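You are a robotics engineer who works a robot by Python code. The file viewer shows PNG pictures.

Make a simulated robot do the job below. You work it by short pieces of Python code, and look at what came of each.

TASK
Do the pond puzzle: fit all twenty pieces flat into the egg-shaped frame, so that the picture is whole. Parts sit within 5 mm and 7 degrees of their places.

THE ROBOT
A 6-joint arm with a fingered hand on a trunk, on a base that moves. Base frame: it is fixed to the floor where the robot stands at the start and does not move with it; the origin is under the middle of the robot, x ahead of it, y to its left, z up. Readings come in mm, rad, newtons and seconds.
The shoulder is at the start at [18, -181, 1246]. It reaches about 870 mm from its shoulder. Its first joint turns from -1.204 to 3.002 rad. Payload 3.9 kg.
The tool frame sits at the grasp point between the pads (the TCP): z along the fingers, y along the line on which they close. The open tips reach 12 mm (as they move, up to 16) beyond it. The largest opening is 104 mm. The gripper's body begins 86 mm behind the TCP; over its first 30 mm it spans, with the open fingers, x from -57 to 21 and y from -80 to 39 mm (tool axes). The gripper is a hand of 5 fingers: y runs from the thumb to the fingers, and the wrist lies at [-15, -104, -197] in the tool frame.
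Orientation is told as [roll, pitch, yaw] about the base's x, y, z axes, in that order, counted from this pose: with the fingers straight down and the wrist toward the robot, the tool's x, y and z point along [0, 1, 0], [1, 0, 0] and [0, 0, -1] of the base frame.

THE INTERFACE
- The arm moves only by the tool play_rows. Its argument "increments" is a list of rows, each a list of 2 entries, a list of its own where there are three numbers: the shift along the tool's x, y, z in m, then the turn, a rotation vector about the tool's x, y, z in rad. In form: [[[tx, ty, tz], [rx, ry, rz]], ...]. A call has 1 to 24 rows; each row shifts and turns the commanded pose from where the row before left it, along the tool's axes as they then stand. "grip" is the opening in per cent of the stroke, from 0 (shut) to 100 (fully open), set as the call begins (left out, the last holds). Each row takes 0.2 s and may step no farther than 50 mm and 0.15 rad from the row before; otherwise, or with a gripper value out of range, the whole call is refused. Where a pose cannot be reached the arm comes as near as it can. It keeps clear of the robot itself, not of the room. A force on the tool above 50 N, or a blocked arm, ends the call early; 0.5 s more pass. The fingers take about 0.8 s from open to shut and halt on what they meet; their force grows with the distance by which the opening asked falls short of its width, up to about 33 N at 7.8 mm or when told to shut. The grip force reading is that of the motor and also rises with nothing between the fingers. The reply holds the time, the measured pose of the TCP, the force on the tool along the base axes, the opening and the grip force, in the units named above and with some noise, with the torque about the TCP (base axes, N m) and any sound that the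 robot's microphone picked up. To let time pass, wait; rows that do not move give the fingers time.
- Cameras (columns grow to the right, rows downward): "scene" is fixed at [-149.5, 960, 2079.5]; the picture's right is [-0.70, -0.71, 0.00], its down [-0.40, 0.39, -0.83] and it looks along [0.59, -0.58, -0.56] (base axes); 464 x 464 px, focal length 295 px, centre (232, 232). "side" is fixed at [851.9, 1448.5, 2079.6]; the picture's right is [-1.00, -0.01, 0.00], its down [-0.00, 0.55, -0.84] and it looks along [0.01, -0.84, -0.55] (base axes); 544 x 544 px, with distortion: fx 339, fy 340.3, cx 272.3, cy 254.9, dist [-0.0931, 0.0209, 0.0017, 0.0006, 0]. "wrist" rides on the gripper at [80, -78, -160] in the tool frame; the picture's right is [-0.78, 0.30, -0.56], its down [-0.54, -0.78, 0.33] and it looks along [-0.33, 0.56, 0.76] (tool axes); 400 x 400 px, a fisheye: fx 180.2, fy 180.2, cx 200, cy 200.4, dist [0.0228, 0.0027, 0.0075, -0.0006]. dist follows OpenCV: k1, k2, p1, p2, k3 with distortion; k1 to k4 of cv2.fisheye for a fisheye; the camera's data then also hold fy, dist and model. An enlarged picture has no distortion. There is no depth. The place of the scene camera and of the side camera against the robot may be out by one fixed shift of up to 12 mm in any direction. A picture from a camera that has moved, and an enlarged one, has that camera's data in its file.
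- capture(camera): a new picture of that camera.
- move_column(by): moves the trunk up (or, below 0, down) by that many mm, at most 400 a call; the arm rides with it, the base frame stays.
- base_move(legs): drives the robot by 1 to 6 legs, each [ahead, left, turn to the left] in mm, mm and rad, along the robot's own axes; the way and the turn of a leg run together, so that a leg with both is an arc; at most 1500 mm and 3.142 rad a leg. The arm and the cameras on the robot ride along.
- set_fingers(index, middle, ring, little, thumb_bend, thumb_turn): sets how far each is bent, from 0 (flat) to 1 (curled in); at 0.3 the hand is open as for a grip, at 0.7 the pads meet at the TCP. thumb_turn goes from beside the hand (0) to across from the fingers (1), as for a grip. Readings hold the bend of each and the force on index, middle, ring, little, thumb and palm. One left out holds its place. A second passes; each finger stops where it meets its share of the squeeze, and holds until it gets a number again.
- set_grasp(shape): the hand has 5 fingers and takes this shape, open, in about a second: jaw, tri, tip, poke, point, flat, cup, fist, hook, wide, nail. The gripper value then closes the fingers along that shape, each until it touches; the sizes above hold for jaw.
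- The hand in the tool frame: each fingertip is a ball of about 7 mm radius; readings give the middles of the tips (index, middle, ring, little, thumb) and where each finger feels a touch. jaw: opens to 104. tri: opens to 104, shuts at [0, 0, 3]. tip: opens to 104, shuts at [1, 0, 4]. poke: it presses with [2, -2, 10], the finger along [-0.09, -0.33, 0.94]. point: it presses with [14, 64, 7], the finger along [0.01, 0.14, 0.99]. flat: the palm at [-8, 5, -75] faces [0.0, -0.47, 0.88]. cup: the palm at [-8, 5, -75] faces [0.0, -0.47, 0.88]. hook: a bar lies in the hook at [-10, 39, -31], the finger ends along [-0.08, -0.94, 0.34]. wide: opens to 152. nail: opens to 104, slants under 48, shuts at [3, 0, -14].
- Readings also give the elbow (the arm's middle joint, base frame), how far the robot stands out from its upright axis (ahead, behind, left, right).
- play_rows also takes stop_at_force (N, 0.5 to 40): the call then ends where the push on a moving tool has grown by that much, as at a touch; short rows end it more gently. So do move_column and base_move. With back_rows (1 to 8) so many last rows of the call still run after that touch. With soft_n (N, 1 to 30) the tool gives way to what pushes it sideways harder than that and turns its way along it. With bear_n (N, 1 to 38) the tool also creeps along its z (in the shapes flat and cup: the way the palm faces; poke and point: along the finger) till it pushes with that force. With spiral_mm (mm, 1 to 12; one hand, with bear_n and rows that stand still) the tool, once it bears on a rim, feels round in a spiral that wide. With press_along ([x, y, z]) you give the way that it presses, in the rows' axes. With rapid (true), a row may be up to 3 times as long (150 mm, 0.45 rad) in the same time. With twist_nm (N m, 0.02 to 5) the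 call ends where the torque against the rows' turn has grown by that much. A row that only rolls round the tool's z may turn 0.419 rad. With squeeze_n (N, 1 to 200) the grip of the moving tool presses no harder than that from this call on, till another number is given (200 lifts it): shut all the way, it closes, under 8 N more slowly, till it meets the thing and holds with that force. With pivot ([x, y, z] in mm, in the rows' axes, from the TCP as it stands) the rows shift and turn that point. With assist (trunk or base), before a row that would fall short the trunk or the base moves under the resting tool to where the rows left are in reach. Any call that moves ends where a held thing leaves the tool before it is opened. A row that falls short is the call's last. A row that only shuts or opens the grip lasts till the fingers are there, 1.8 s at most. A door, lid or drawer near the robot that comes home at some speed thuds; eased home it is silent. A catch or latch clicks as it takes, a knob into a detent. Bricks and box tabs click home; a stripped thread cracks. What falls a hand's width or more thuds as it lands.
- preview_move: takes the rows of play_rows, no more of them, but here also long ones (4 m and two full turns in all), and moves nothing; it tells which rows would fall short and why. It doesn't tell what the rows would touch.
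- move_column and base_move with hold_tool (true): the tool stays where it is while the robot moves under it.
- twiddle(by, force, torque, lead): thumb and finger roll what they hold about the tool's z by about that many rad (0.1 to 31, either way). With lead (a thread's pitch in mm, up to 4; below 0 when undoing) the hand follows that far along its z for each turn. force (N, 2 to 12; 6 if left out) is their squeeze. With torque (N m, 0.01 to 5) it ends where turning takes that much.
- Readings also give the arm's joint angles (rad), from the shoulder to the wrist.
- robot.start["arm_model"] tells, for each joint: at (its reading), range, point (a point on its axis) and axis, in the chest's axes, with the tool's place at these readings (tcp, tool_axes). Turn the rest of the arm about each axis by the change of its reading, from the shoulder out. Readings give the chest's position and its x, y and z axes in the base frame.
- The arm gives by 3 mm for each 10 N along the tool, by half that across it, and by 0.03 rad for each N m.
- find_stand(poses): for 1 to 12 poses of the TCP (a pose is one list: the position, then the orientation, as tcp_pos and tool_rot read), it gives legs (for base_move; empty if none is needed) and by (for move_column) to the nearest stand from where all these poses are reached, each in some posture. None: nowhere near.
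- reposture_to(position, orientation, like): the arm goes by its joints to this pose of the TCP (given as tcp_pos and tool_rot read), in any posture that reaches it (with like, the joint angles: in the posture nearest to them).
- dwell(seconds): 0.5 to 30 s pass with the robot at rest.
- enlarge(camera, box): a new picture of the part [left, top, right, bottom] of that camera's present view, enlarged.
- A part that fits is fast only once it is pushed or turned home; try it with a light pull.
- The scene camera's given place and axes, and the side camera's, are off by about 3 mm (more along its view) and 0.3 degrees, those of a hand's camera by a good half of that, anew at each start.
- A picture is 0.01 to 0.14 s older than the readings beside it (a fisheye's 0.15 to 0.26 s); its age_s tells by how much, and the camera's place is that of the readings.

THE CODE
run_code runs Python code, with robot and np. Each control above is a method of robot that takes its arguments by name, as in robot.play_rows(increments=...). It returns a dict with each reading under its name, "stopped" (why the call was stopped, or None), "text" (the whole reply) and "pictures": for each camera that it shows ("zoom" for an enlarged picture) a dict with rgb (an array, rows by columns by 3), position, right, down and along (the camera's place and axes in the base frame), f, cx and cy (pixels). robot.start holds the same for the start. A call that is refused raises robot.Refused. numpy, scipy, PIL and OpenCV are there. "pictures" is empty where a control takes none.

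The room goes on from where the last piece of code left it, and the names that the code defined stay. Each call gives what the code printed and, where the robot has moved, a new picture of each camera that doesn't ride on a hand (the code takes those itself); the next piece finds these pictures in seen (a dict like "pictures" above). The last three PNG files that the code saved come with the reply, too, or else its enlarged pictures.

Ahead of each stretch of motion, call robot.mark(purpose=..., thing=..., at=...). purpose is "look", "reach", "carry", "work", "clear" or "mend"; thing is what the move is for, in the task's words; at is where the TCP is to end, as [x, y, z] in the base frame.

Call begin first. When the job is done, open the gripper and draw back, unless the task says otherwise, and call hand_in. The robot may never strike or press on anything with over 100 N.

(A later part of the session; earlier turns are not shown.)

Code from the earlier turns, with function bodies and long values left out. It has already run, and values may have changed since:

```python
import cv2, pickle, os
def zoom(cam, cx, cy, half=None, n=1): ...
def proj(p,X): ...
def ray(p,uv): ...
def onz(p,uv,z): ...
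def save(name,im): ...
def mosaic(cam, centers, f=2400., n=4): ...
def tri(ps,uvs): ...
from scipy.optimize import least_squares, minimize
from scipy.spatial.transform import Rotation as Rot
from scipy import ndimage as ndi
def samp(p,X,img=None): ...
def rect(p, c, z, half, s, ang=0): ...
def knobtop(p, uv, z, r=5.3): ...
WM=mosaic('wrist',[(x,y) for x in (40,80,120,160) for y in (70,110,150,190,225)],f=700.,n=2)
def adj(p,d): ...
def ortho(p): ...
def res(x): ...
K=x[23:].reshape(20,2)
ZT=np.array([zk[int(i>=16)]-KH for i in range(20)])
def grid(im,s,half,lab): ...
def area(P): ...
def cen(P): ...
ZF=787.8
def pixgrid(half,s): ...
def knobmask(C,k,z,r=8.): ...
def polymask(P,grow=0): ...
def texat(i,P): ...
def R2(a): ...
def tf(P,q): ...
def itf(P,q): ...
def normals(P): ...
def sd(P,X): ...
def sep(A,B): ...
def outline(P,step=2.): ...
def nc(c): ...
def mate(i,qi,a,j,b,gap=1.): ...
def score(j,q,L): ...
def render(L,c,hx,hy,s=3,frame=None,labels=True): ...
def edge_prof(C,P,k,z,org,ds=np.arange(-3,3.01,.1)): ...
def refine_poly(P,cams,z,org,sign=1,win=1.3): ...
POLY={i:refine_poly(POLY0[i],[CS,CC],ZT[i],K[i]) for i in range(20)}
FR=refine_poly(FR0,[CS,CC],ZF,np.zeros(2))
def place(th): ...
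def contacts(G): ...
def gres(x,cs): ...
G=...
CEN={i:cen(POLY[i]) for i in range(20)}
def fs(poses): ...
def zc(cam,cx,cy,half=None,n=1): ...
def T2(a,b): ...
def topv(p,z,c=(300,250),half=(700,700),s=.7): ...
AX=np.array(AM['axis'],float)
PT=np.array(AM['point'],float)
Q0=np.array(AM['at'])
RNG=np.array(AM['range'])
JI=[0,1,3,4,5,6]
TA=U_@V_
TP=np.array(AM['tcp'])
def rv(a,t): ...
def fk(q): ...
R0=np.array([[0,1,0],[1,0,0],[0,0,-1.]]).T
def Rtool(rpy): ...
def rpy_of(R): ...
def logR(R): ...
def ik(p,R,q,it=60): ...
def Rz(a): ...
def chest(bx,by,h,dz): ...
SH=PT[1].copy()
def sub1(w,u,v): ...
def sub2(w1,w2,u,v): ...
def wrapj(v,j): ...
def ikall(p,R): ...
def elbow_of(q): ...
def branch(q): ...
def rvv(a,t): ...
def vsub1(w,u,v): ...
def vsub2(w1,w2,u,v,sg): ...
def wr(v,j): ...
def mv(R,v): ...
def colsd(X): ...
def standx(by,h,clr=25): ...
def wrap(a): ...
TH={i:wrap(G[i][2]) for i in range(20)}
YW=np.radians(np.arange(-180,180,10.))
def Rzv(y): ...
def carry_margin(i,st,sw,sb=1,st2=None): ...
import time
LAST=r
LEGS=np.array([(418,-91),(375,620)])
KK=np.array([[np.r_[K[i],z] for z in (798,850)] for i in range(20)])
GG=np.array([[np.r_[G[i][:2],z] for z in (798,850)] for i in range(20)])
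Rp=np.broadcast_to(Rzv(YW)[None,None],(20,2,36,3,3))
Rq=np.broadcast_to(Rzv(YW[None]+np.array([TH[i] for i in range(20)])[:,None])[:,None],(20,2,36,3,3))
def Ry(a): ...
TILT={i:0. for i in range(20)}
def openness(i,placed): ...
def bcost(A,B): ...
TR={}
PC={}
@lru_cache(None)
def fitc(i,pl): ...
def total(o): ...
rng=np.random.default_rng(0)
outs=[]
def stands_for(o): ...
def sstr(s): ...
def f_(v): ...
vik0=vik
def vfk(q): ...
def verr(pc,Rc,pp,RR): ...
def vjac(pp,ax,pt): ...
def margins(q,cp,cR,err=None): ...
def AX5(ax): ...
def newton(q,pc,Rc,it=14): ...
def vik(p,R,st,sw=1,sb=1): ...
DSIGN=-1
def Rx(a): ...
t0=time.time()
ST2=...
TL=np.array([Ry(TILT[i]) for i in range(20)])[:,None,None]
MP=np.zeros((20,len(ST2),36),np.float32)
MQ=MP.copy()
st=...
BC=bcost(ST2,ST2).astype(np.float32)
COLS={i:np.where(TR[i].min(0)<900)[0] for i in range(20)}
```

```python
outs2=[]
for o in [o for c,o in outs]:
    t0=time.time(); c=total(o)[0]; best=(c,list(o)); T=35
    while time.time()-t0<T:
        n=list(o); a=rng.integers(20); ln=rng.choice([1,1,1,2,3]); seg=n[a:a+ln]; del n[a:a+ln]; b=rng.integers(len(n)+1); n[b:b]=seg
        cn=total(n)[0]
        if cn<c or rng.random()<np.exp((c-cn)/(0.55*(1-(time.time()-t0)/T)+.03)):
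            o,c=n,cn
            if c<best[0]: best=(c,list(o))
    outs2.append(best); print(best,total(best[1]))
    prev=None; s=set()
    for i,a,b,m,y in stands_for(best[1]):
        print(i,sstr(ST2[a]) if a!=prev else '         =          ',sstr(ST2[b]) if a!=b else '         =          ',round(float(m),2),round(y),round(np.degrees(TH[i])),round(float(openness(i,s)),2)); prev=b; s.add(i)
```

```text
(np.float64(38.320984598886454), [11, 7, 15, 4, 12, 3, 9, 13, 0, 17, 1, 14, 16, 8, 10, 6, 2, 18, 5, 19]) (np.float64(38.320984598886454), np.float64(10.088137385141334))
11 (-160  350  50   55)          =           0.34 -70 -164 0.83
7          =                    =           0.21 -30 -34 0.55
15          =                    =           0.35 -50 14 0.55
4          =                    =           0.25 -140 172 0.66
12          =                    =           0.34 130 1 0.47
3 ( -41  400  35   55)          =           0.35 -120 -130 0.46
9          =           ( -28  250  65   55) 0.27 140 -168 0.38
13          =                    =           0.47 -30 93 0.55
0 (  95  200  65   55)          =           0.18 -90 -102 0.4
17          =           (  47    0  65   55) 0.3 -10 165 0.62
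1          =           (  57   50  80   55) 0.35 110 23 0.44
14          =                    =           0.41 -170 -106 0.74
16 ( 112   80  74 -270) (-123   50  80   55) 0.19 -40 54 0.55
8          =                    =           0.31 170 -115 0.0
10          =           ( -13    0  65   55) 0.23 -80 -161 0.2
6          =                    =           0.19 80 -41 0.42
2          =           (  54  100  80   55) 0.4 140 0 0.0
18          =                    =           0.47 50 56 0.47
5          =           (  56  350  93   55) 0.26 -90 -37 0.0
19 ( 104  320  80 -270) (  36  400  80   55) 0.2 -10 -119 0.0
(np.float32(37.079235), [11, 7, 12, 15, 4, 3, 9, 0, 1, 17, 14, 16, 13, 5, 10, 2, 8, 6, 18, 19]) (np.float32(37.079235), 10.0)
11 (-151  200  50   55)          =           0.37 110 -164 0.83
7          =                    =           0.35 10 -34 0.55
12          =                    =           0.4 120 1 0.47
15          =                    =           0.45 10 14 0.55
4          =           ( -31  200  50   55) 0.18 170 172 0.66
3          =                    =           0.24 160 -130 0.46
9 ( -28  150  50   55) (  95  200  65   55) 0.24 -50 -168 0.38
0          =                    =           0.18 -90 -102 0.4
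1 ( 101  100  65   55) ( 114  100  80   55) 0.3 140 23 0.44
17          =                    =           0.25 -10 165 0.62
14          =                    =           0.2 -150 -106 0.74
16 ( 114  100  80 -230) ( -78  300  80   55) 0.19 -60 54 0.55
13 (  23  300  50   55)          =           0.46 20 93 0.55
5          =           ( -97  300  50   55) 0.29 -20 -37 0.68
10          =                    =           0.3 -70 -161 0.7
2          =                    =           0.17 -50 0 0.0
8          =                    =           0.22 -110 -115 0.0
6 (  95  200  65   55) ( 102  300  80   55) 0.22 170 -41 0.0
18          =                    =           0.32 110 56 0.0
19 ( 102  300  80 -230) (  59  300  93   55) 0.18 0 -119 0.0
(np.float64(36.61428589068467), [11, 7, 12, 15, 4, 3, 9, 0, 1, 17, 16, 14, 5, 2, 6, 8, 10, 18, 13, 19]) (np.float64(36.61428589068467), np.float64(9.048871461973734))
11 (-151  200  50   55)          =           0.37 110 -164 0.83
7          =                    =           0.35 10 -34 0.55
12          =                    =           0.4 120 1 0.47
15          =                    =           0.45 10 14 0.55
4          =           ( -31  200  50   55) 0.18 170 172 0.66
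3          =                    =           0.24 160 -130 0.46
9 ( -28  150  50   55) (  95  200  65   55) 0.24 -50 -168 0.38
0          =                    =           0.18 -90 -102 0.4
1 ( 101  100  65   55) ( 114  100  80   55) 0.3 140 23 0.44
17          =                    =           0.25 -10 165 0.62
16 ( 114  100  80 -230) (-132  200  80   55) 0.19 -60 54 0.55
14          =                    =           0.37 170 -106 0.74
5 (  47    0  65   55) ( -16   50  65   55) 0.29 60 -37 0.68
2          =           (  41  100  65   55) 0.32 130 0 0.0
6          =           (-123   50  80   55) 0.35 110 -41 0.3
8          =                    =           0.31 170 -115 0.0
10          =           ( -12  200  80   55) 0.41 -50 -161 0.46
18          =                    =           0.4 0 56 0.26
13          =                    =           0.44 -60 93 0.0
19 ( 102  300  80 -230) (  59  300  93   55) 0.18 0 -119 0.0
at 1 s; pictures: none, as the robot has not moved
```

```python
ORDER=outs2[2][1]; PLAN={i:(ST2[a],ST2[b],y) for i,a,b,m,y in stands_for(ORDER)}
def yaw_of(R): M=R@R0.T; return np.arctan2(M[1,0]-M[0,1],M[0,0]+M[1,1])
def Rof(yaw,tilt=0.): return Rz(yaw)@R0@Ry(tilt)
def track(P,Rs,q,ch):
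    cp,cR=ch; Q=[];E=[]
    for p,R in zip(P,Rs):
        q,e=newton(q[None],((p-cp)@cR)[None],(cR.T@R)[None],it=12); q=q[0]; Q.append(q);E.append(e[0])
    Q=np.array(Q); return Q,margins(Q,cp,cR,np.array(E))
def sstep(t): t=np.clip(t,0,1); return t*t*(3-2*t)
def arcpath(p0,y0,p1,y1,ch,zc,bulge=0,skew=0,tilt0=0,tilt1=0,n=200,up=.0,dn=.0):
    # smooth path: optional vertical start (up) and end (dn), swing about the shoulder in between
    t=np.linspace(0,1,n); s=sstep((t-up)/(1-up-dn))
    d=p1[:2]-p0[:2]; sh=(ch[1]@SH+ch[0])[:2]; xy=p0[:2]+s[:,None]*d
    out=(xy-sh)/np.linalg.norm(xy-sh,axis=1,keepdims=True); xy=xy+out*(bulge*4*s*(1-s))[:,None]
    a=np.sin(np.clip(t/.42,0,1)*np.pi/2); b=np.sin(np.clip((1-t)/.42,0,1)*np.pi/2)
    z=np.where(t<.5,p0[2]+(zc-p0[2])*a,p1[2]+(zc-p1[2])*b)
    sy=np.clip(s+skew*s*(1-s),0,1)
    Rs=Rzv(y0+(y1-y0)*sy)@rvv(np.array([0,1.,0]),tilt0+(tilt1-tilt0)*s)
    return np.c_[xy,z],Rs
def best_path(p0,y0,q0,p1,y1,ch,zc,tilt0=0,tilt1=0,up=0,dn=0,qend=None):
    best=None
    for k in (0,1):
        dy=wrap(y1-y0); dy=dy if k==0 else dy-np.sign(dy)*2*np.pi
        if abs(dy)>4.9: continue
        for bulge,skew in ((0,0),(40,0),(0,.7),(0,-.7),(-40,0),(80,0),(40,.7),(40,-.7),(80,.7),(80,-.7),(-40,.7),(-40,-.7),(130,0)):
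            P,Rs=arcpath(p0,y0,p1,y0+dy,ch,zc,bulge,skew,tilt0,tilt1,up=up,dn=dn)
            idx=np.linspace(0,199,26).astype(int); Q,m=track(P[idx],Rs[idx],q0,ch)
            mm=m.min(); sc=min(mm,.18)-abs(bulge)/4000-abs(skew)/70-abs(dy)/100
            if best is None or sc>best['sc']: best=dict(sc=sc,m=mm,P=P,Rs=Rs,Q=Q,dy=dy,bulge=bulge,skew=skew,mc=m.min(0))
            if mm>.18 and bulge==0 and skew==0: break
        if best['m']>.17: break
    return best
def pick_options(i,stp,stq,tgt=None):
    tgt=G[i] if tgt is None else tgt
    yw=np.radians(np.arange(-180,180,5.)); T=Ry(TILT[i]); zp=ZT[i]+13
    qp,mp=vik(np.broadcast_to(np.array([np.r_[K[i],zp],np.r_[K[i],zp+40]])[:,None],(2,72,3)),np.broadcast_to(Rzv(yw)@T,(2,72,3,3)),stp)
    qq,mq=vik(np.broadcast_to(np.array([np.r_[tgt[:2],800],np.r_[tgt[:2],840]])[:,None],(2,72,3)),np.broadcast_to(Rzv(yw+tgt[2])@T,(2,72,3,3)),stq)
    return yw,mp.min((0,2)),mq.min((0,2)),qp[0],qq[0]
st=tuple(PLAN[11][0]); ch=chest(*st)
for i in ORDER[:4]:
    yw,mp,mq,qp,qq=pick_options(i,st,st); m=np.minimum(mp,mq)
    print(i,[(int(round(np.degrees(y))),round(float(v),2)) for y,v in zip(yw,m) if v>.2])
    k=m.argmax(); b=best_path(np.r_[K[i],800],yw[k],qp[k],np.r_[G[i][:2],815],yw[k]+TH[i],ch,850)
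    print('   ',np.degrees(yw[k]),b['m'],b['mc'],np.degrees(b['dy']),b['bulge'],b['skew'],qp[k],b['Q'][-1])
```

```text
11 [(100, 0.24), (105, 0.38), (110, 0.4), (115, 0.32), (120, 0.25)]
    110.0 0.21548005858643562 [0.44 0.61 0.22 1.5  9.  ] -164.09820660383156 40 0 [ 0.37  0.85  0.    0.83  1.45 -1.44 -1.69] [ 0.74  0.04  0.    0.65 -0.6  -1.53  1.87]
7 [(0, 0.25), (5, 0.41), (10, 0.38), (15, 0.36), (20, 0.34), (25, 0.3), (30, 0.28), (35, 0.27), (40, 0.25)]
    5.0 0.39167002612650975 [0.46 0.45 0.39 1.64 9.  ] -33.6131156119823 0 0 [ 0.    0.91  0.    1.03  0.65 -0.63  0.56] [ 0.79  0.06  0.    0.55 -0.63 -1.22  1.53]
12 [(105, 0.23), (110, 0.31), (115, 0.39), (120, 0.42), (125, 0.37), (130, 0.33), (135, 0.3)]
    119.99999999999999 0.41060007252742636 [0.41 0.59 0.73 1.89 9.  ] 1.1569909841733201 0 0 [-0.18  1.06  0.    1.38  1.79 -1.22 -1.62] [ 0.61  0.36  0.    1.03  0.94 -1.53 -1.42]
15 [(-5, 0.28), (0, 0.36), (5, 0.42), (10, 0.46), (15, 0.49), (20, 0.48), (25, 0.44), (30, 0.41), (35, 0.37), (40, 0.25)]
    14.999999999999998 0.2965462170375974 [0.54 0.63 0.3  1.34 9.  ] 14.385017198747912 0 0 [-0.31  0.51  0.    1.86 -0.01 -1.04  0.91] [ 0.78  0.14  0.    0.64 -0.1  -0.78  0.35]
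at 1 s; pictures: none, as the robot has not moved
```

```python
def upd(r):
    global LAST
    LAST=r
    if r.get('stopped'): print('STOPPED:',r['stopped'])
    return r
def cur(): return np.array(LAST['tcp_pos'],float),Rtool(LAST['tool_rot'])
def curq(): return np.array(LAST['joint angles'],float)
def curch():
    R=np.array(LAST['chest axes']).T; U,_,V=np.linalg.svd(R); return np.array(LAST['chest position'],float),U@V
def curbase(): return np.array(LAST['robot x, y, heading'],float)
def leg_to(b0,b1):
    d=R2(-b0[2])@(np.array(b1[:2])-b0[:2]); th=wrap(b1[2]-b0[2])
    if abs(th)>1e-4: d=np.linalg.solve(np.array([[np.sin(th),-(1-np.cos(th))],[1-np.cos(th),np.sin(th)]])/th,d)
    return [float(d[0]),float(d[1]),float(th)]
def tcp_after(b1):
    p,_=cur(); b0=curbase(); return [float(v) for v in np.r_[R2(b1[2]-b0[2])@(p[:2]-b0[:2])+b1[:2],p[2]]]
def brief():
    print('t',LAST['time'],'tcp',LAST['tcp_pos'],'rot',LAST['tool_rot'],'F',LAST['contact_force'],'open',LAST['opening'],'gf',LAST['grip_force'],'ff',LAST['finger forces'],'base',LAST['robot x, y, heading'],'q',LAST['joint angles'])
robot.mark(purpose='reach',thing='puzzle piece with the lily pad (11)',at=[385,-227,993])
r=upd(robot.move_column(by=55)); print(r['text'])
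b1=np.array([-145,205,np.radians(50)])
robot.mark(purpose='reach',thing='puzzle piece with the lily pad (11)',at=tcp_after(b1))
r=upd(robot.base_move(legs=[leg_to(curbase(),b1)])); print(r['text'])
```

```text
time: 2.2
tcp_pos: [385.7, -228.3, 993.6]
tool_rot: [0.003, 0.006, 0.001]
contact_force: [0.1, -0.7, -0.1]
moment: [-0.03, -0.02, 0.0]
opening: 103.9
grip_force: 0.1
shape: tip
bend: [0.3, 0.93, 0.95, 0.96, 0.3, 0.97]
finger forces: [0.0, 0.1, 0.0, 0.0, 0.1, 0.0]
fingertips: [[1.1, 58.3, 2.0], [-9.5, -3.6, -47.0], [-24.8, -7.1, -54.8], [-35.6, -7.9, -60.3], [0.2, -59.0, 2.2]]
joint angles: [-0.855, 2.283, 0.0, 2.403, 0.068, -0.791, 2.234]
elbow: [197.0, -430.3, 1417.9]
trunk travel left (down, up): [-405.0, 52.0]
robot x, y, heading: [0.6, 2.6, -0.003]
stands out: [453.0, 284.0, 284.0, 517.0]
chest position: [-26.2, -4.4, 1302.1]
chest axes: [[1.0, 0.0, -0.0089], [0.0, 1.0, 0.0031], [0.0089, -0.0031, 1.0]]
time: 5.0
tcp_pos: [265.6, 368.8, 992.9]
tool_rot: [0.005, 0.002, 0.906]
contact_force: [0.8, 0.2, -0.1]
moment: [0.04, -0.02, -0.01]
opening: 103.9
grip_force: 0.1
shape: tip
bend: [0.3, 0.93, 0.95, 0.96, 0.3, 0.97]
finger forces: [0.0, 0.0, 0.0, 0.1, 0.1, 0.0]
fingertips: [[1.1, 58.3, 2.0], [-9.5, -3.6, -47.0], [-24.8, -7.1, -54.8], [-35.6, -7.9, -60.3], [0.2, -59.0, 2.2]]
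joint angles: [-0.85, 2.278, 0.0, 2.405, 0.072, -0.791, 2.229]
elbow: [309.3, 91.4, 1422.0]
trunk travel left (down, up): [-405.0, 52.0]
robot x, y, heading: [-152.9, 205.1, 0.906]
stands out: [453.0, 308.0, 284.0, 520.0]
chest position: [-165.4, 181.7, 1301.9]
chest axes: [[0.6171, 0.7868, -0.0087], [-0.7868, 0.6172, 0.0044], [0.0088, 0.0041, 1.0]]
at 5 s; pictures: scene, side
```

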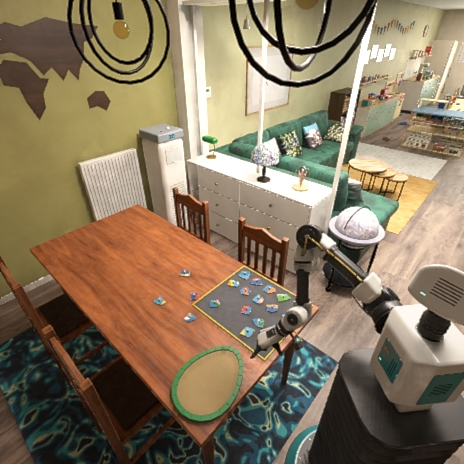

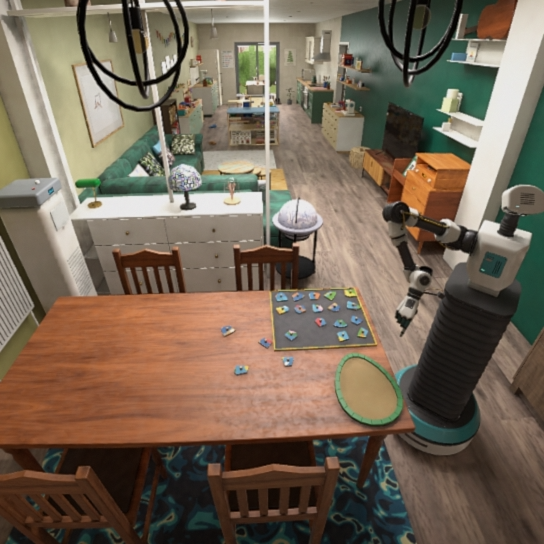

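```python
def chest(bx,by,h,dz):
    return Rz(h)@np.array([-20.7-.109*dz,-6.8,1246.8+dz])+[bx,by,0],Rz(h)@Ry(.0324-.000425*dz)@Rx(-.0031)
print(chest(*curbase(),55),curch())
w=robot.capture(camera='wrist')['pictures']['wrist']; save('a.png',cv2.resize(w['rgb'],(800,800),interpolation=cv2.INTER_CUBIC))
def fish(p,X):
    d=np.asarray(X,float)-p['position']; x=d@p['right']; y=d@p['down']; z=d@p['along']; r=np.hypot(x,y); th=np.arctan2(r,z); k=[0.0228,0.0027,0.0075,-0.0006]
    td=th*(1+k[0]*th**2+k[1]*th**4+k[2]*th**6+k[3]*th**8); s=td/np.maximum(r,1e-9)
    return np.stack([200+180.2*x*s,200.4+180.2*y*s],-1)
print(fish(w,np.c_[FR,np.full(24,ZF)]).T)
for k in range(3): w=robot.capture(camera='wrist')['pictures']['wrist']; print(w['position'],w['along'])
print(robot.capture(camera='wrist')['taken'])
```

```text
(array([-164.02,  179.89, 1301.8 ]), array([[ 0.62, -0.79,  0.  ],
       [ 0.79,  0.62,  0.01],
       [-0.01, -0.  ,  1.  ]])) (array([-165.4,  181.7, 1301.9]), array([[ 0.62, -0.79,  0.01],
       [ 0.79,  0.62,  0.  ],
       [-0.01,  0.  ,  1.  ]]))
[[219.4  213.55 205.41 196.31 186.4  176.13 166.37 157.98 152.22 150.   151.94 158.21 168.33 179.42 191.49 202.45 211.44 219.07 224.57 227.9  229.57 229.55
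  227.92 224.47]
 [164.33 154.7  145.57 138.84 134.51 132.91 134.34 139.18 147.57 159.12 173.31 189.29 205.9  219.28 230.14 236.98 239.64 238.28 233.17 225.32 214.7  202.41
  190.02 176.73]]
[ 155.2  357.9 1153.9] [ 0.6   0.23 -0.76]
[ 155.2  357.9 1153.9] [ 0.6   0.23 -0.76]
[ 155.2  357.9 1153.9] [ 0.6   0.23 -0.76]
at 5 s; pictures: a.png
```

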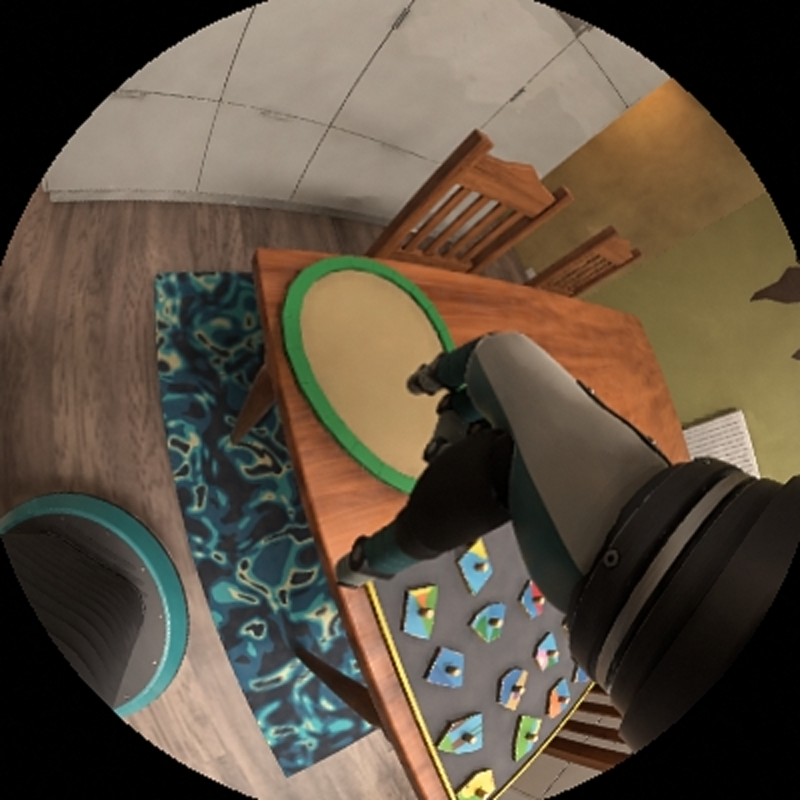

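```python
def wshot(X,half=36,n=1):
    w=robot.capture(camera='wrist')['pictures']['wrist']; u,v=fish(w,X)
    u=np.clip(u,half,400-half); v=np.clip(v,half,400-half)
    p=zoom('wrist',round(u),round(v),half,n); ortho(p); return p
def draw(p,polys,scale=2,im=None,col=(255,0,255)):
    if im is None: im=cv2.resize(np.clip(p['rgb'],0,255).astype(np.uint8),None,fx=scale,fy=scale,interpolation=cv2.INTER_CUBIC)
    for X in polys:
        uv=((proj(p,X)+.5)*scale-.5)
        cv2.polylines(im,[np.round(uv*16).astype(np.int32)],True,col,1,cv2.LINE_AA,4)
    return im
def P3(P,z): return np.c_[P,np.full(len(P),z)]
W1=[wshot(np.r_[400,560,ZF],60,2),wshot(np.r_[450,140,786],45,2)]
pol=[P3(FR,ZF)]+[P3(POLY[i]+K[i],ZT[i]) for i in range(20)]
save('a.png',np.hstack([draw(p,pol) for p in W1]))
```

```text
at 5 s; pictures: a.png
```

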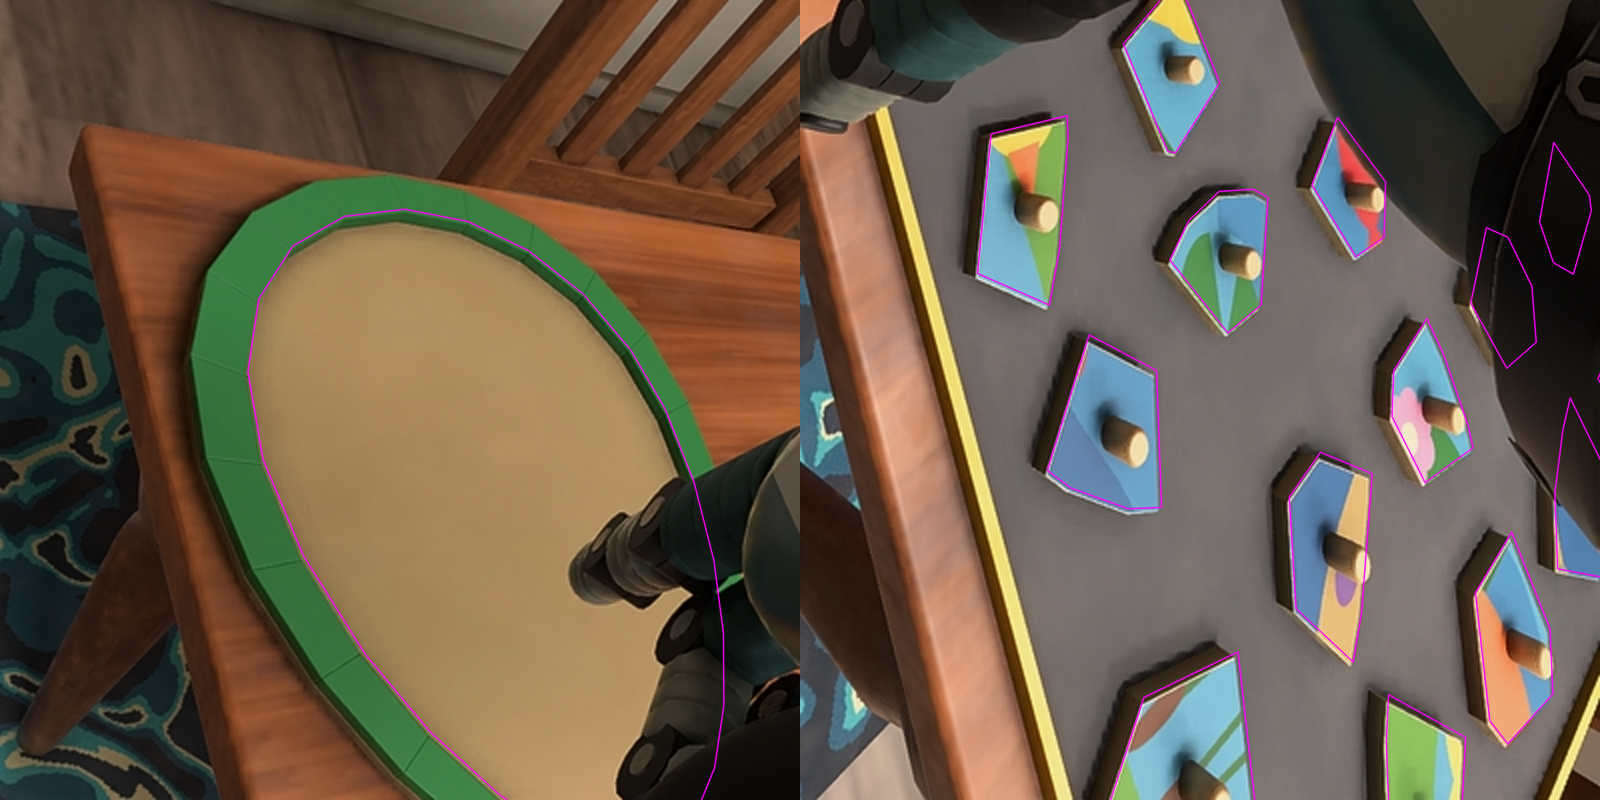

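```python
ch=curch()
for i in ORDER[:4]:
    yw,mp,mq,qp,qq=pick_options(i,ch,ch); m=np.minimum(mp,mq)
    print(i,[(int(round(np.degrees(y))),round(float(v),2)) for y,v in zip(yw,m) if v>.15])
yw,mp,mq,qp,qq=pick_options(11,ch,ch); k=np.minimum(mp,mq).argmax(); y11=yw[k]
tp=np.r_[K[11],865]; q1,mm=vik(tp,Rof(y11),ch); print(np.degrees(y11),q1,mm,qq[k])
for t in np.linspace(0,1,11):
    pp,RR,ax,pt=fk(curq()+(q1-curq())*t); print(ch[1]@pp+ch[0],(ch[1]@RR)[:,2],ch[1]@pt[2]+ch[0],ch[1]@pt[4]+ch[0])
```

```text
11 [(100, 0.28), (105, 0.37), (110, 0.39), (115, 0.32)]
7 [(0, 0.29), (5, 0.35), (10, 0.33), (15, 0.3), (20, 0.29), (25, 0.28), (30, 0.28), (35, 0.26), (40, 0.16)]
12 [(105, 0.19), (110, 0.26), (115, 0.33), (120, 0.4), (125, 0.39), (130, 0.34), (135, 0.31)]
15 [(-10, 0.17), (-5, 0.31), (0, 0.39), (5, 0.44), (10, 0.48), (15, 0.47), (20, 0.42), (25, 0.38), (30, 0.34), (35, 0.3), (40, 0.26)]
110.0 [ 0.14  1.05  0.    1.11  1.69 -1.4  -1.51] [0.61 0.64 1.76 2.84 9.  ] [ 0.72  0.07  0.    0.58 -0.58 -1.48  1.9 ]
[262.06 369.61 994.76] [-0.  0. -1.] [ 308.8   90.9 1420.1] [ 209.83  278.06 1192.1 ]
[ 373.97  351.73 1020.89] [ 0.23 -0.09 -0.97] [ 306.46   48.43 1414.1 ] [ 272.98  279.46 1206.98]
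[ 466.46  307.   1048.63] [ 0.36 -0.24 -0.9 ] [ 301.8     9.71 1400.42] [ 334.89  266.83 1225.05]
[ 533.51  244.64 1067.78] [ 0.38 -0.4  -0.83] [ 295.63  -23.74 1379.64] [ 392.23  240.83 1241.2 ]
[ 574.    176.8  1071.64] [ 0.32 -0.53 -0.79] [ 288.68  -50.59 1352.68] [ 442.44  204.14 1250.5 ]
[ 590.92  115.54 1057.97] [ 0.22 -0.61 -0.76] [ 281.61  -69.75 1320.79] [ 483.82  161.21 1248.99]
[ 589.58   70.6  1028.46] [ 0.12 -0.62 -0.77] [ 274.93  -80.42 1285.46] [ 515.57  117.56 1234.29]
[575.75  48.43 987.64] [ 0.05 -0.58 -0.81] [ 269.    -82.1  1248.36] [ 537.68   79.12 1205.95]
[554.4   52.29 941.8 ] [ 0.02 -0.47 -0.88] [ 263.99  -74.67 1211.25] [ 550.63   51.37 1165.49]
[529.2   82.58 898.31] [ 0.   -0.27 -0.96] [ 259.89  -58.35 1175.88] [ 555.25   38.67 1116.14]
[502.69 136.71 865.  ] [-0. -0. -1.] [ 256.52  -33.7  1143.93] [ 552.39   43.76 1062.35]
at 5 s; pictures: none, as the robot has not moved
```

```python
robot.mark(purpose='reach',thing='puzzle piece with the lily pad (11)',at=[float(v) for v in tp])
r=upd(robot.reposture_to(position=[float(v) for v in tp],orientation=[0,0,float(y11)],like=[float(v) for v in q1])); print(r['text'])
CMD=[tp.copy(),Rof(y11)]
p=wshot(np.r_[K[11],ZT[11]],36,2); p2=wshot(np.r_[K[11],ZT[11]],70,2)
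save('a.png',np.hstack([draw(p,pol),draw(p2,pol)]))
```

```text
time: 11.3
tcp_pos: [502.8, 136.4, 865.1]
tool_rot: [0.004, 0.001, 1.92]
contact_force: [-0.5, 0.4, 0.5]
moment: [-0.01, 0.0, 0.01]
opening: 103.9
grip_force: 0.0
shape: tip
bend: [0.3, 0.93, 0.95, 0.96, 0.3, 0.97]
finger forces: [0.0, 0.0, 0.0, 0.0, 0.0, 0.0]
fingertips: [[1.1, 58.3, 2.0], [-9.5, -3.6, -47.0], [-24.8, -7.1, -54.8], [-35.6, -7.9, -60.3], [0.2, -59.0, 2.2]]
joint angles: [0.117, 1.07, 0.0, 1.14, 1.709, -1.382, -1.485]
elbow: [252.4, -37.9, 1147.2]
trunk travel left (down, up): [-405.0, 52.0]
robot x, y, heading: [-152.9, 205.2, 0.906]
stands out: [414.0, 308.0, 284.0, 713.0]
chest position: [-165.7, 181.2, 1302.1]
chest axes: [[0.6174, 0.7866, -0.0081], [-0.7866, 0.6174, 0.0044], [0.0085, 0.0037, 1.0]]
at 11 s; pictures: scene, side, a.png
```

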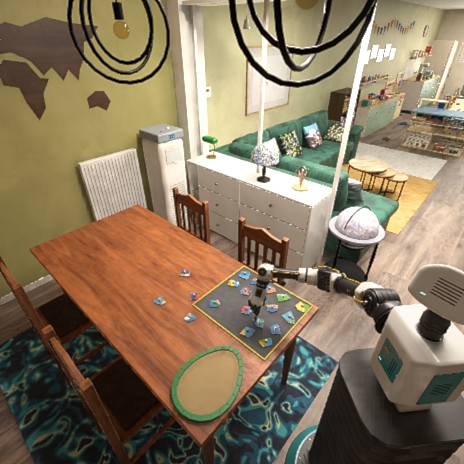

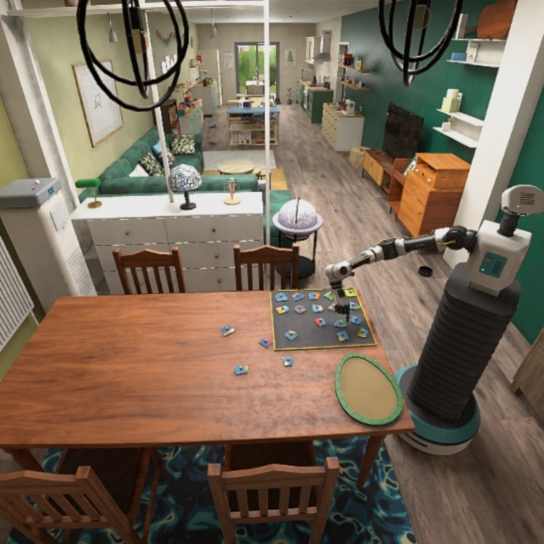

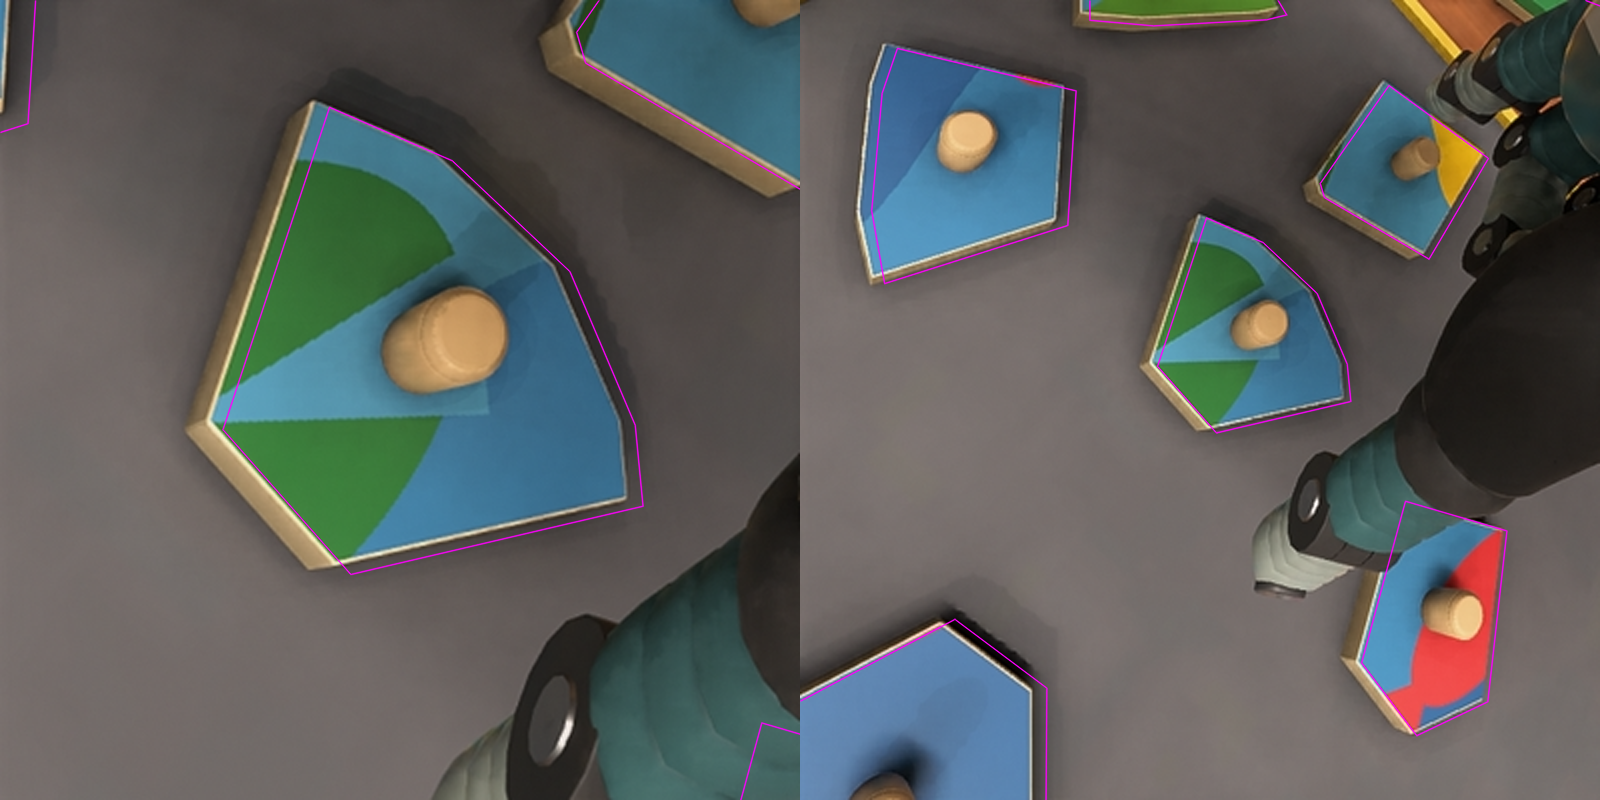

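```python
VIEWS=[]
def keep_view(tag,imgs): VIEWS.append(dict(tag=tag,imgs=imgs,tcp=cur(),t=LAST['time']))
A11=[wshot(np.r_[K[i],ZT[i]],36,3) for i in (11,12,14,15,8,7)]
keep_view('hover11',A11)
p=A11[0]
def chamfer_fit(p,P,z,q0,rng_=5):
    # coarse 2D shift search on ridge/edge strength
    g=cv2.GaussianBlur(p['rgb'],(0,0),1.2); gx=cv2.Sobel(g,cv2.CV_32F,1,0); gy=cv2.Sobel(g,cv2.CV_32F,0,1); mag=np.minimum(np.sqrt((gx**2+gy**2).sum(-1)),250)
    pts,_=outline(P,1.5); best=None
    for dx in np.arange(-rng_,rng_+.01,.25):
        for dy in np.arange(-rng_,rng_+.01,.25):
            uv=proj(p,P3(tf(pts,q0+[dx,dy,0]),z)); s=ndi.map_coordinates(mag,uv[:,::-1].T,order=1).mean()
            if best is None or s>best[0]: best=(s,dx,dy)
    return q0+[best[1],best[2],0]
q=chamfer_fit(p,POLY[11],ZT[11],np.r_[K[11],0]); print(q-np.r_[K[11],0])
for k in range(len(POLY[11])):
    t,ds,pr=edge_prof(p,POLY[11],k,ZT[11],q[:2]); m=np.median(pr,0)
    print(k,normals(POLY[11])[k],'R',np.round(m[14:45:2,0]).astype(int)); print('                 B',np.round(m[14:45:2,2]).astype(int))
save('a.png',rect(p,q[:2],ZT[11],45,11))
```

```text
[-2.5  -1.25  0.  ]
0 [0.34 0.94] R [55 55 56 56 58 73 93 97 81 56 46 47 49 49 49 49]
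                 B [135 135 135 131 125 123 124 113  82  50  38  41  44  45  45  45]
1 [-0.11  0.99] R [ 56  56  58  60  63  77  95 102  80  56  49  50  51  50  50  50]
                 B [114 117 116 116 113 114 120 106  74  44  36  39  41  41  41  42]
2 [-0.45  0.89] R [ 71  70  71  71  71  75  91 110 112  74  40  33  35  38  38  39]
                 B [149 149 148 147 143 137 135 135 118  68  32  25  31  34  35  36]
3 [-0.88 -0.48] R [ 62  64  63  78 116 182 213 184 142 119 116 113 110 108 105 101]
                 B [ 62  61  55  60  97 142 151 123  84  67  68  70  69  67  64  62]
4 [-0.01 -1.  ] R [ 69  70  78 139 219 245 232 207 194 192 189 185 181 178 176 173]
                 B [ 66  62  62 108 171 187 164 136 122 120 118 115 112 110 108 106]
5 [ 0.82 -0.58] R [ 68  69  70  74 106 169 207 158  98  74  73  77  77  78  78  78]
                 B [160 162 156 144 144 170 179 125  69  55  61  68  69  70  70  71]
6 [0.65 0.76] R [ 59  59  59  60  61  66  86 107 106  88  71  62  69  73  72  72]
                 B [145 144 143 142 137 130 133 135 115  87  63  56  63  67  66  67]
at 11 s; pictures: a.png
```

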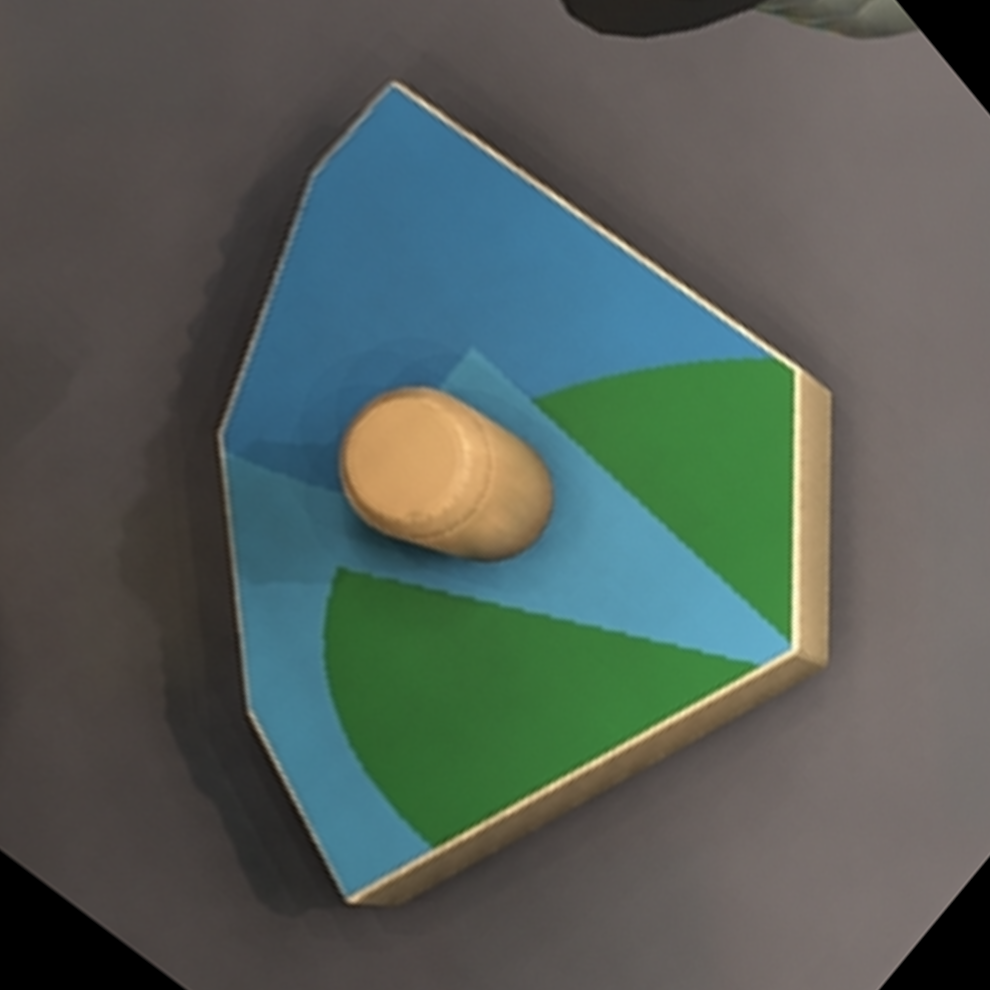

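```python
def inset(P,d):
    N=normals(P); Q=[]
    for k in range(len(P)):
        n1,n2=N[k-1],N[k]; Q.append(P[k]-d*(n1+n2)/(1+n1@n2))
    return np.array(Q)
SP={i:inset(POLY[i],.65) for i in range(20)}   # printed face (inside the chamfer)
def edge_pts(P,step=1.5,marg=1.5):
    pts=[];ks=[]
    for k,(a,b) in enumerate(zip(P,np.roll(P,-1,0))):
        L=np.linalg.norm(b-a)
        if L<2*marg+1: continue
        t=np.linspace(marg,L-marg,max(2,int((L-2*marg)/step)+1))/L; pts.append(a+t[:,None]*(b-a)); ks+=[k]*len(t)
    return np.vstack(pts),np.array(ks)
def T2d(q,z): return (Rz(q[2]),np.array([q[0],q[1],z],float))
def app(T,X): return X@T[0].T+T[1]
def p3(P): return np.c_[P,np.zeros(len(P))]
def meas(p,P,T,win=1.2,kind='piece',step=1.5,vis=None):
    pts,ks=edge_pts(P,step); N=normals(P)[ks]; Tn=np.c_[-N[:,1],N[:,0]]
    ds=np.arange(-win-1.3,win+1.31,.06)
    X=pts[:,None,None,:]+ds[None,None,:,None]*N[:,None,None,:]+np.array([-.5,0,.5])[None,:,None,None]*Tn[:,None,None,:]
    X=app(T,np.concatenate([X,np.zeros(X.shape[:-1]+(1,))],-1)); uv=proj(p,X); h,w=p['rgb'].shape[:2]
    ok=(uv.min((1,2,3))>2)&(uv[...,0].max((1,2))<w-3)&(uv[...,1].max((1,2))<h-3)&(((X[:,1,0]-p['position'])@p['along'])>30)
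    if vis is not None: ok&=vis(p,X[:,1,len(ds)//2])
    if ok.sum()<3: return None
    pts,ks,N,X=pts[ok],ks[ok],N[ok],X[ok]
    pr=samp(p,X).mean(1)
    if kind=='piece': f=pr.min(-1); g=ndi.gaussian_filter1d(f,2,axis=1,order=1)/.06; thr=22
    else:
        g=np.linalg.norm(ndi.gaussian_filter1d(pr,2.5,axis=1,order=1),axis=-1)/.06; thr=25
    gg=g.copy(); gg[:,np.abs(ds)>win]=0; j=gg.argmax(1); r_=np.arange(len(j)); gm=g[r_,j]
    den=g[r_,j-1]-2*gm+g[r_,j+1]; d=ds[j]+.06*.5*(g[r_,j-1]-g[r_,j+1])/np.where(den<-1e-6,den,-1e9)
    good=(gm>thr)&(np.abs(ds[j])<win-.07)
    ins=pr[r_,np.maximum(j-13,0)]
    if kind=='piece':
        sat=(ins.max(1)-ins.min(1))/np.maximum(ins.max(1),1); good&=(sat>.42)&(ins.max(1)>55)
    else:
        ins=pr[r_,np.minimum(j+13,len(ds)-1)]; good&=(ins[:,1]>ins[:,0]*1.25)&(ins[:,1]>ins[:,2]*1.25)
    if good.sum()<3: return None
    Y=app(T,p3(pts+d[:,None]*N))[good]; D=(Y-p['position'])@np.stack([p['right'],p['down'],p['along']],1); D/=D[:,2:]
    return dict(D=D,k=ks[good],d=d[good],g=gm[good],pts=pts[good])
def cat(ms):
    ms=[m for m in ms if m is not None]
    return {k:np.concatenate([m[k] for m in ms]) for k in ms[0]} if ms else None
def camT(p): return (np.stack([p['right'],p['down'],p['along']],1),np.array(p['position'],float))
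def setcam(p,T):
    q=dict(p); q['position']=T[1]; q['right'],q['down'],q['along']=T[0].T; return q
def inv(T): return (T[0].T,-T[0].T@T[1])
def mul(A,B): return (A[0]@B[0],A[0]@B[1]+A[1])
def dT(d,c=np.zeros(3)):
    R=Rot.from_rotvec(d[3:6]).as_matrix(); return (R,c-R@c+d[:3])
def hit(m,Tc,To):
    T=mul(inv(To),Tc); d=m['D']@T[0].T; return (T[1]+d*(-T[1][2]/d[:,2])[:,None])[:,:2]
def eres(m,P,Tc,To): return np.sum((hit(m,Tc,To)-P[m['k']])*normals(P)[m['k']],1)
def coarse(imgs,Tc,objs,rng_=5.):
    # common xy shift of the world that best explains the bright rims
    sh=np.arange(-rng_,rng_+.01,.25); SX,SY=np.meshgrid(sh,sh,indexing='ij'); sc=np.zeros(SX.shape)
    for p in imgs:
        p=setcam(p,Tc); f=cv2.GaussianBlur(p['rgb'].min(-1).astype(np.float32),(0,0),.8); h,w=f.shape
        for P,T in objs:
            pts,ks=edge_pts(P,3.); N=normals(P)[ks]; A=app(T,p3(pts-.45*N)); B=app(T,p3(pts+.25*N)); uv=proj(p,A)
            ok=(uv>0).all(1)&(uv<w).all(1)&((A-p['position'])@p['along']>30)
            if ok.sum()<4: continue
            o=np.stack([SX,SY,0*SX],-1)[:,:,None,:]
            a=proj(p,A[ok]+o); b=proj(p,B[ok]+o)
            fa=ndi.map_coordinates(f,[a[...,1],a[...,0]],order=1,mode='nearest'); fb=ndi.map_coordinates(f,[b[...,1],b[...,0]],order=1,mode='nearest')
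            sc+=np.clip(fb-fa,-20,40).sum(-1)
    k=np.unravel_index(sc.argmax(),sc.shape); return np.array([SX[k],SY[k],0])
POSE={i:T2d(np.r_[K[i],0],ZT[i]) for i in range(20)}
TF=(np.eye(3),np.array([0,0,ZF]))
def fit_cam(imgs,ids,Tc,frame=False,wins=(2.,1.,.7),prior=(3,.01)):
    c=Tc[1]+Tc[0][:,2]*200; T0=Tc
    if ids: Tc=(Tc[0],Tc[1]-coarse(imgs,Tc,[(SP[i],POSE[i]) for i in ids]))
    for win in wins:
        ob=[(cat([meas(setcam(p,Tc),SP[i],POSE[i],win) for p in imgs]),SP[i],POSE[i]) for i in ids]
        if frame: ob.append((cat([meas(setcam(p,Tc),FR,TF,win,'frame') for p in imgs]),FR,TF))
        ob=[o for o in ob if o[0] is not None]
        f=lambda d:np.concatenate([eres(m,P,mul(dT(d,c),T0),T)/.6 for m,P,T in ob]+[d[:3]/prior[0]*.3,d[3:]/prior[1]*.3])
        d0=np.r_[Tc[1]-T0[1],0,0,0] if win==wins[0] else s.x
        s=least_squares(f,d0,loss='cauchy',f_scale=.6,x_scale=[1,1,1,.005,.005,.005]); Tc=mul(dT(s.x,c),T0)
    return Tc,s.x,ob
ortho(WM)
V0=[dict(imgs=[WM],ids=[4,9,3,8,2,7,12,11,1,6,10],frame=False,tcp=(np.array(robot.start['tcp_pos']),Rtool(robot.start['tool_rot']))),
    dict(imgs=W1,ids=[15,14,11,12,8,7,9,2,10],frame=True),dict(imgs=A11,ids=[11,12,14,15,8,7],frame=False)]
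for v in V0:
    Tc,d,ob=fit_cam(v['imgs'],v['ids'],camT(v['imgs'][0]),v['frame']); v['Tc']=Tc; v['Tr']=camT(v['imgs'][0]); v['ob']=ob
    print(d[:3],np.degrees(d[3:]),[(len(m['k']),round(float(np.median(eres(m,P,Tc,T))),2),round(float(np.std(eres(m,P,Tc,T))),2)) for m,P,T in ob])
v=V0[2]; save('a.png',np.vstack([np.hstack([draw(setcam(p,v['Tc']),[app(POSE[i],p3(SP[i])) for i in range(20)],1) for p in A11[j:j+3]]) for j in (0,3)]))
```

```text
[-1.15 -0.35 -0.67] [ 0.16  0.2  -0.02] [(139, -0.36, 0.16), (130, -0.23, 0.19), (108, -0.26, 0.19), (100, -0.23, 0.16), (83, -0.21, 0.13), (49, -0.49, 0.28), (93, -0.06, 0.26), (85, -0.38, 0.18), (63, -0.01, 0.25), (68, -0.12, 0.2), (56, -0.15, 0.09)]
[ 0.55  2.49 -0.56] [-0.04 -0.13 -0.01] [(26, 0.12, 0.14), (4, -0.19, 0.08), (21, -0.38, 0.2), (22, -0.17, 0.05), (28, -0.42, 0.09), (31, -0.0, 0.35), (8, -0.13, 0.1), (345, 0.01, 0.25)]
[ 2.87  1.92 -1.49] [-0.07 -0.01 -0.13] [(146, -0.13, 0.14), (141, -0.12, 0.1), (155, -0.16, 0.15), (139, -0.23, 0.08), (159, -0.1, 0.17), (106, -0.08, 0.13)]
at 11 s; pictures: a.png
```

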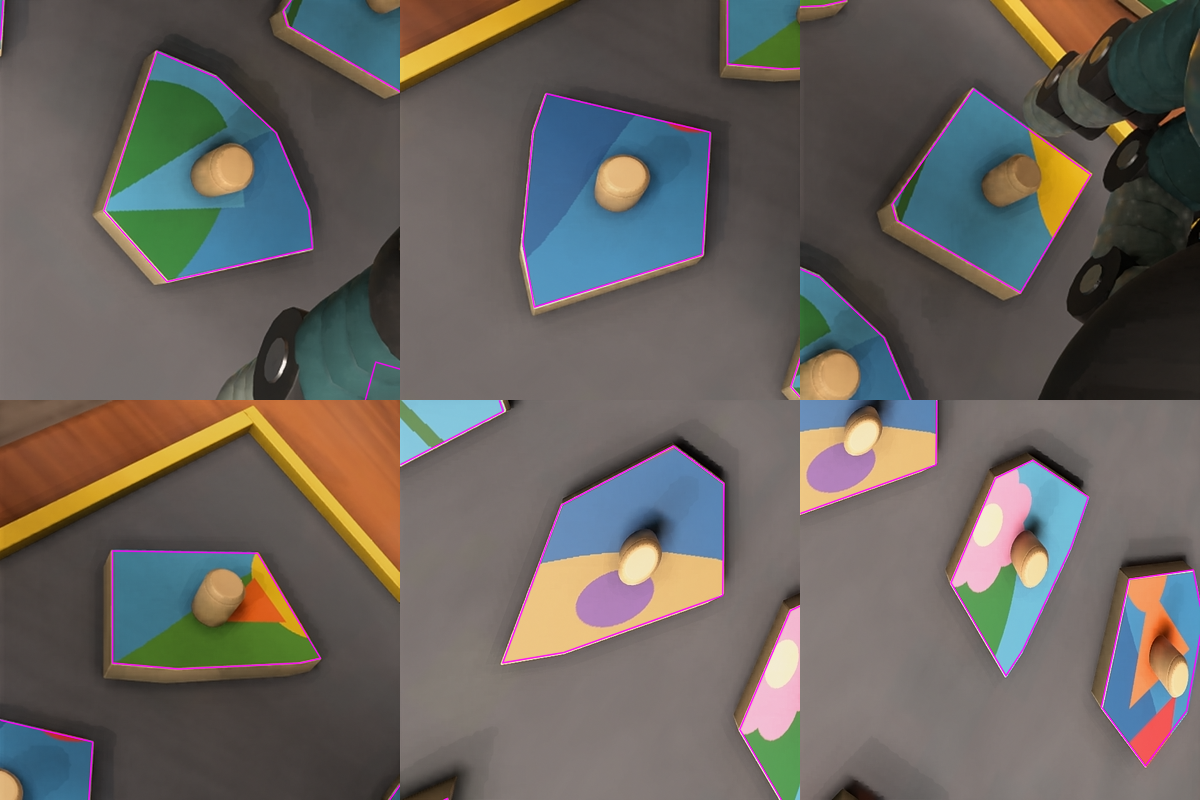

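```python
SP={i:inset(POLY[i],.76) for i in range(20)}
# nominal camera in the tool frame, from a reading
Tt=(cur()[1],cur()[0]); CAMT=mul(inv(Tt),camT(A11[0])); print(CAMT)
def calib(views):
    def f(x):
        r=[x[:3]/1.5,x[3:6]/.0028,x[6:9]/3,x[9:12]/np.array([.002,.002,.004])]
        for n,v in enumerate(views):
            e=x[12+6*n:18+6*n]; Tt=mul(v['Tr'],inv(CAMT))
            Tc=mul(dT(x[6:12],np.array([480,300,787.])),mul(mul(mul(Tt,dT(e)),CAMT),dT(x[:6])))
            r+=[e[:3]/.3,e[3:]/.002]
            for m,P,T in v['ob']:
                rr=eres(m,P,Tc,T); r.append(rr/.2/np.sqrt(len(rr)/5))
        return np.concatenate(r)
    s=least_squares(f,np.zeros(12+6*len(views)),x_scale=np.tile([1,1,1,.003,.003,.003],2+len(views)),loss='soft_l1',f_scale=2)
    cov=np.linalg.inv(s.jac.T@s.jac)
    return s.x,np.sqrt(np.diag(cov))
xc,sg=calib(V0)
print('mount',xc[:3],np.degrees(xc[3:6]),sg[:3],np.degrees(sg[3:6])); print('world',xc[6:9],np.degrees(xc[9:12]),sg[6:9],np.degrees(sg[9:12])); print(xc[12:].reshape(-1,6)*[1,1,1,1000,1000,1000])
def setcal(xc):
    global MNT,WOF,CT
    MNT=dT(xc[:6]); WOF=dT(xc[6:12],np.array([480,300,787.])); CT=mul(CAMT,MNT)
setcal(xc)
print('TCP shift in camera',app(inv(CT),np.zeros(3))-app(inv(CAMT),np.zeros(3)))
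Tt_w=mul(V0[2]['Tc'],inv(CT)); print('tool in model world',Tt_w[1],'read',cur()[0]); print('knob in tool',app(inv(Tt_w),np.r_[K[11]+CEN[11],ZT[11]]))
# knob axis from the wrist view
p=setcam(A11[0],V0[2]['Tc']); th=np.linspace(0,2*np.pi,60); c=K[11]+CEN[11]
circ=lambda r,z:np.c_[c[0]+r*np.cos(th),c[1]+r*np.sin(th),np.full(60,z)]
im=draw(p,[circ(6,ZT[11]),circ(6,ZT[11]+13),circ(5,ZT[11]+17),app(POSE[11],p3(POLY[11])-[0,0,10])],3); save('a.png',im)
```

```text
(array([[-0.77, -0.54, -0.34],
       [ 0.3 , -0.78,  0.56],
       [-0.56,  0.33,  0.76]]), array([  80.13,  -77.  , -161.2 ]))
mount [1.3  1.54 0.51] [-0.01 -0.05 -0.09] [0.88 0.62 1.11] [0.07 0.09 0.08]
world [ 0.8   1.99 -0.69] [-0.01  0.02 -0.15] [0.42 0.41 1.45] [0.05 0.07 0.05]
[[-0.53 -0.04 -0.18  1.82  3.09 -0.86]
 [ 2.35  0.31 -0.23 -1.93 -2.28 -0.99]
 [-0.28 -0.29  0.52  0.44 -0.08  0.83]]
TCP shift in camera [-1.19 -1.57 -0.5 ]
tool in model world [503.59 138.15 863.88] read [502.8 136.4 865.1]
knob in tool [ 1.02 -0.61 76.87]
at 11 s; pictures: a.png
```

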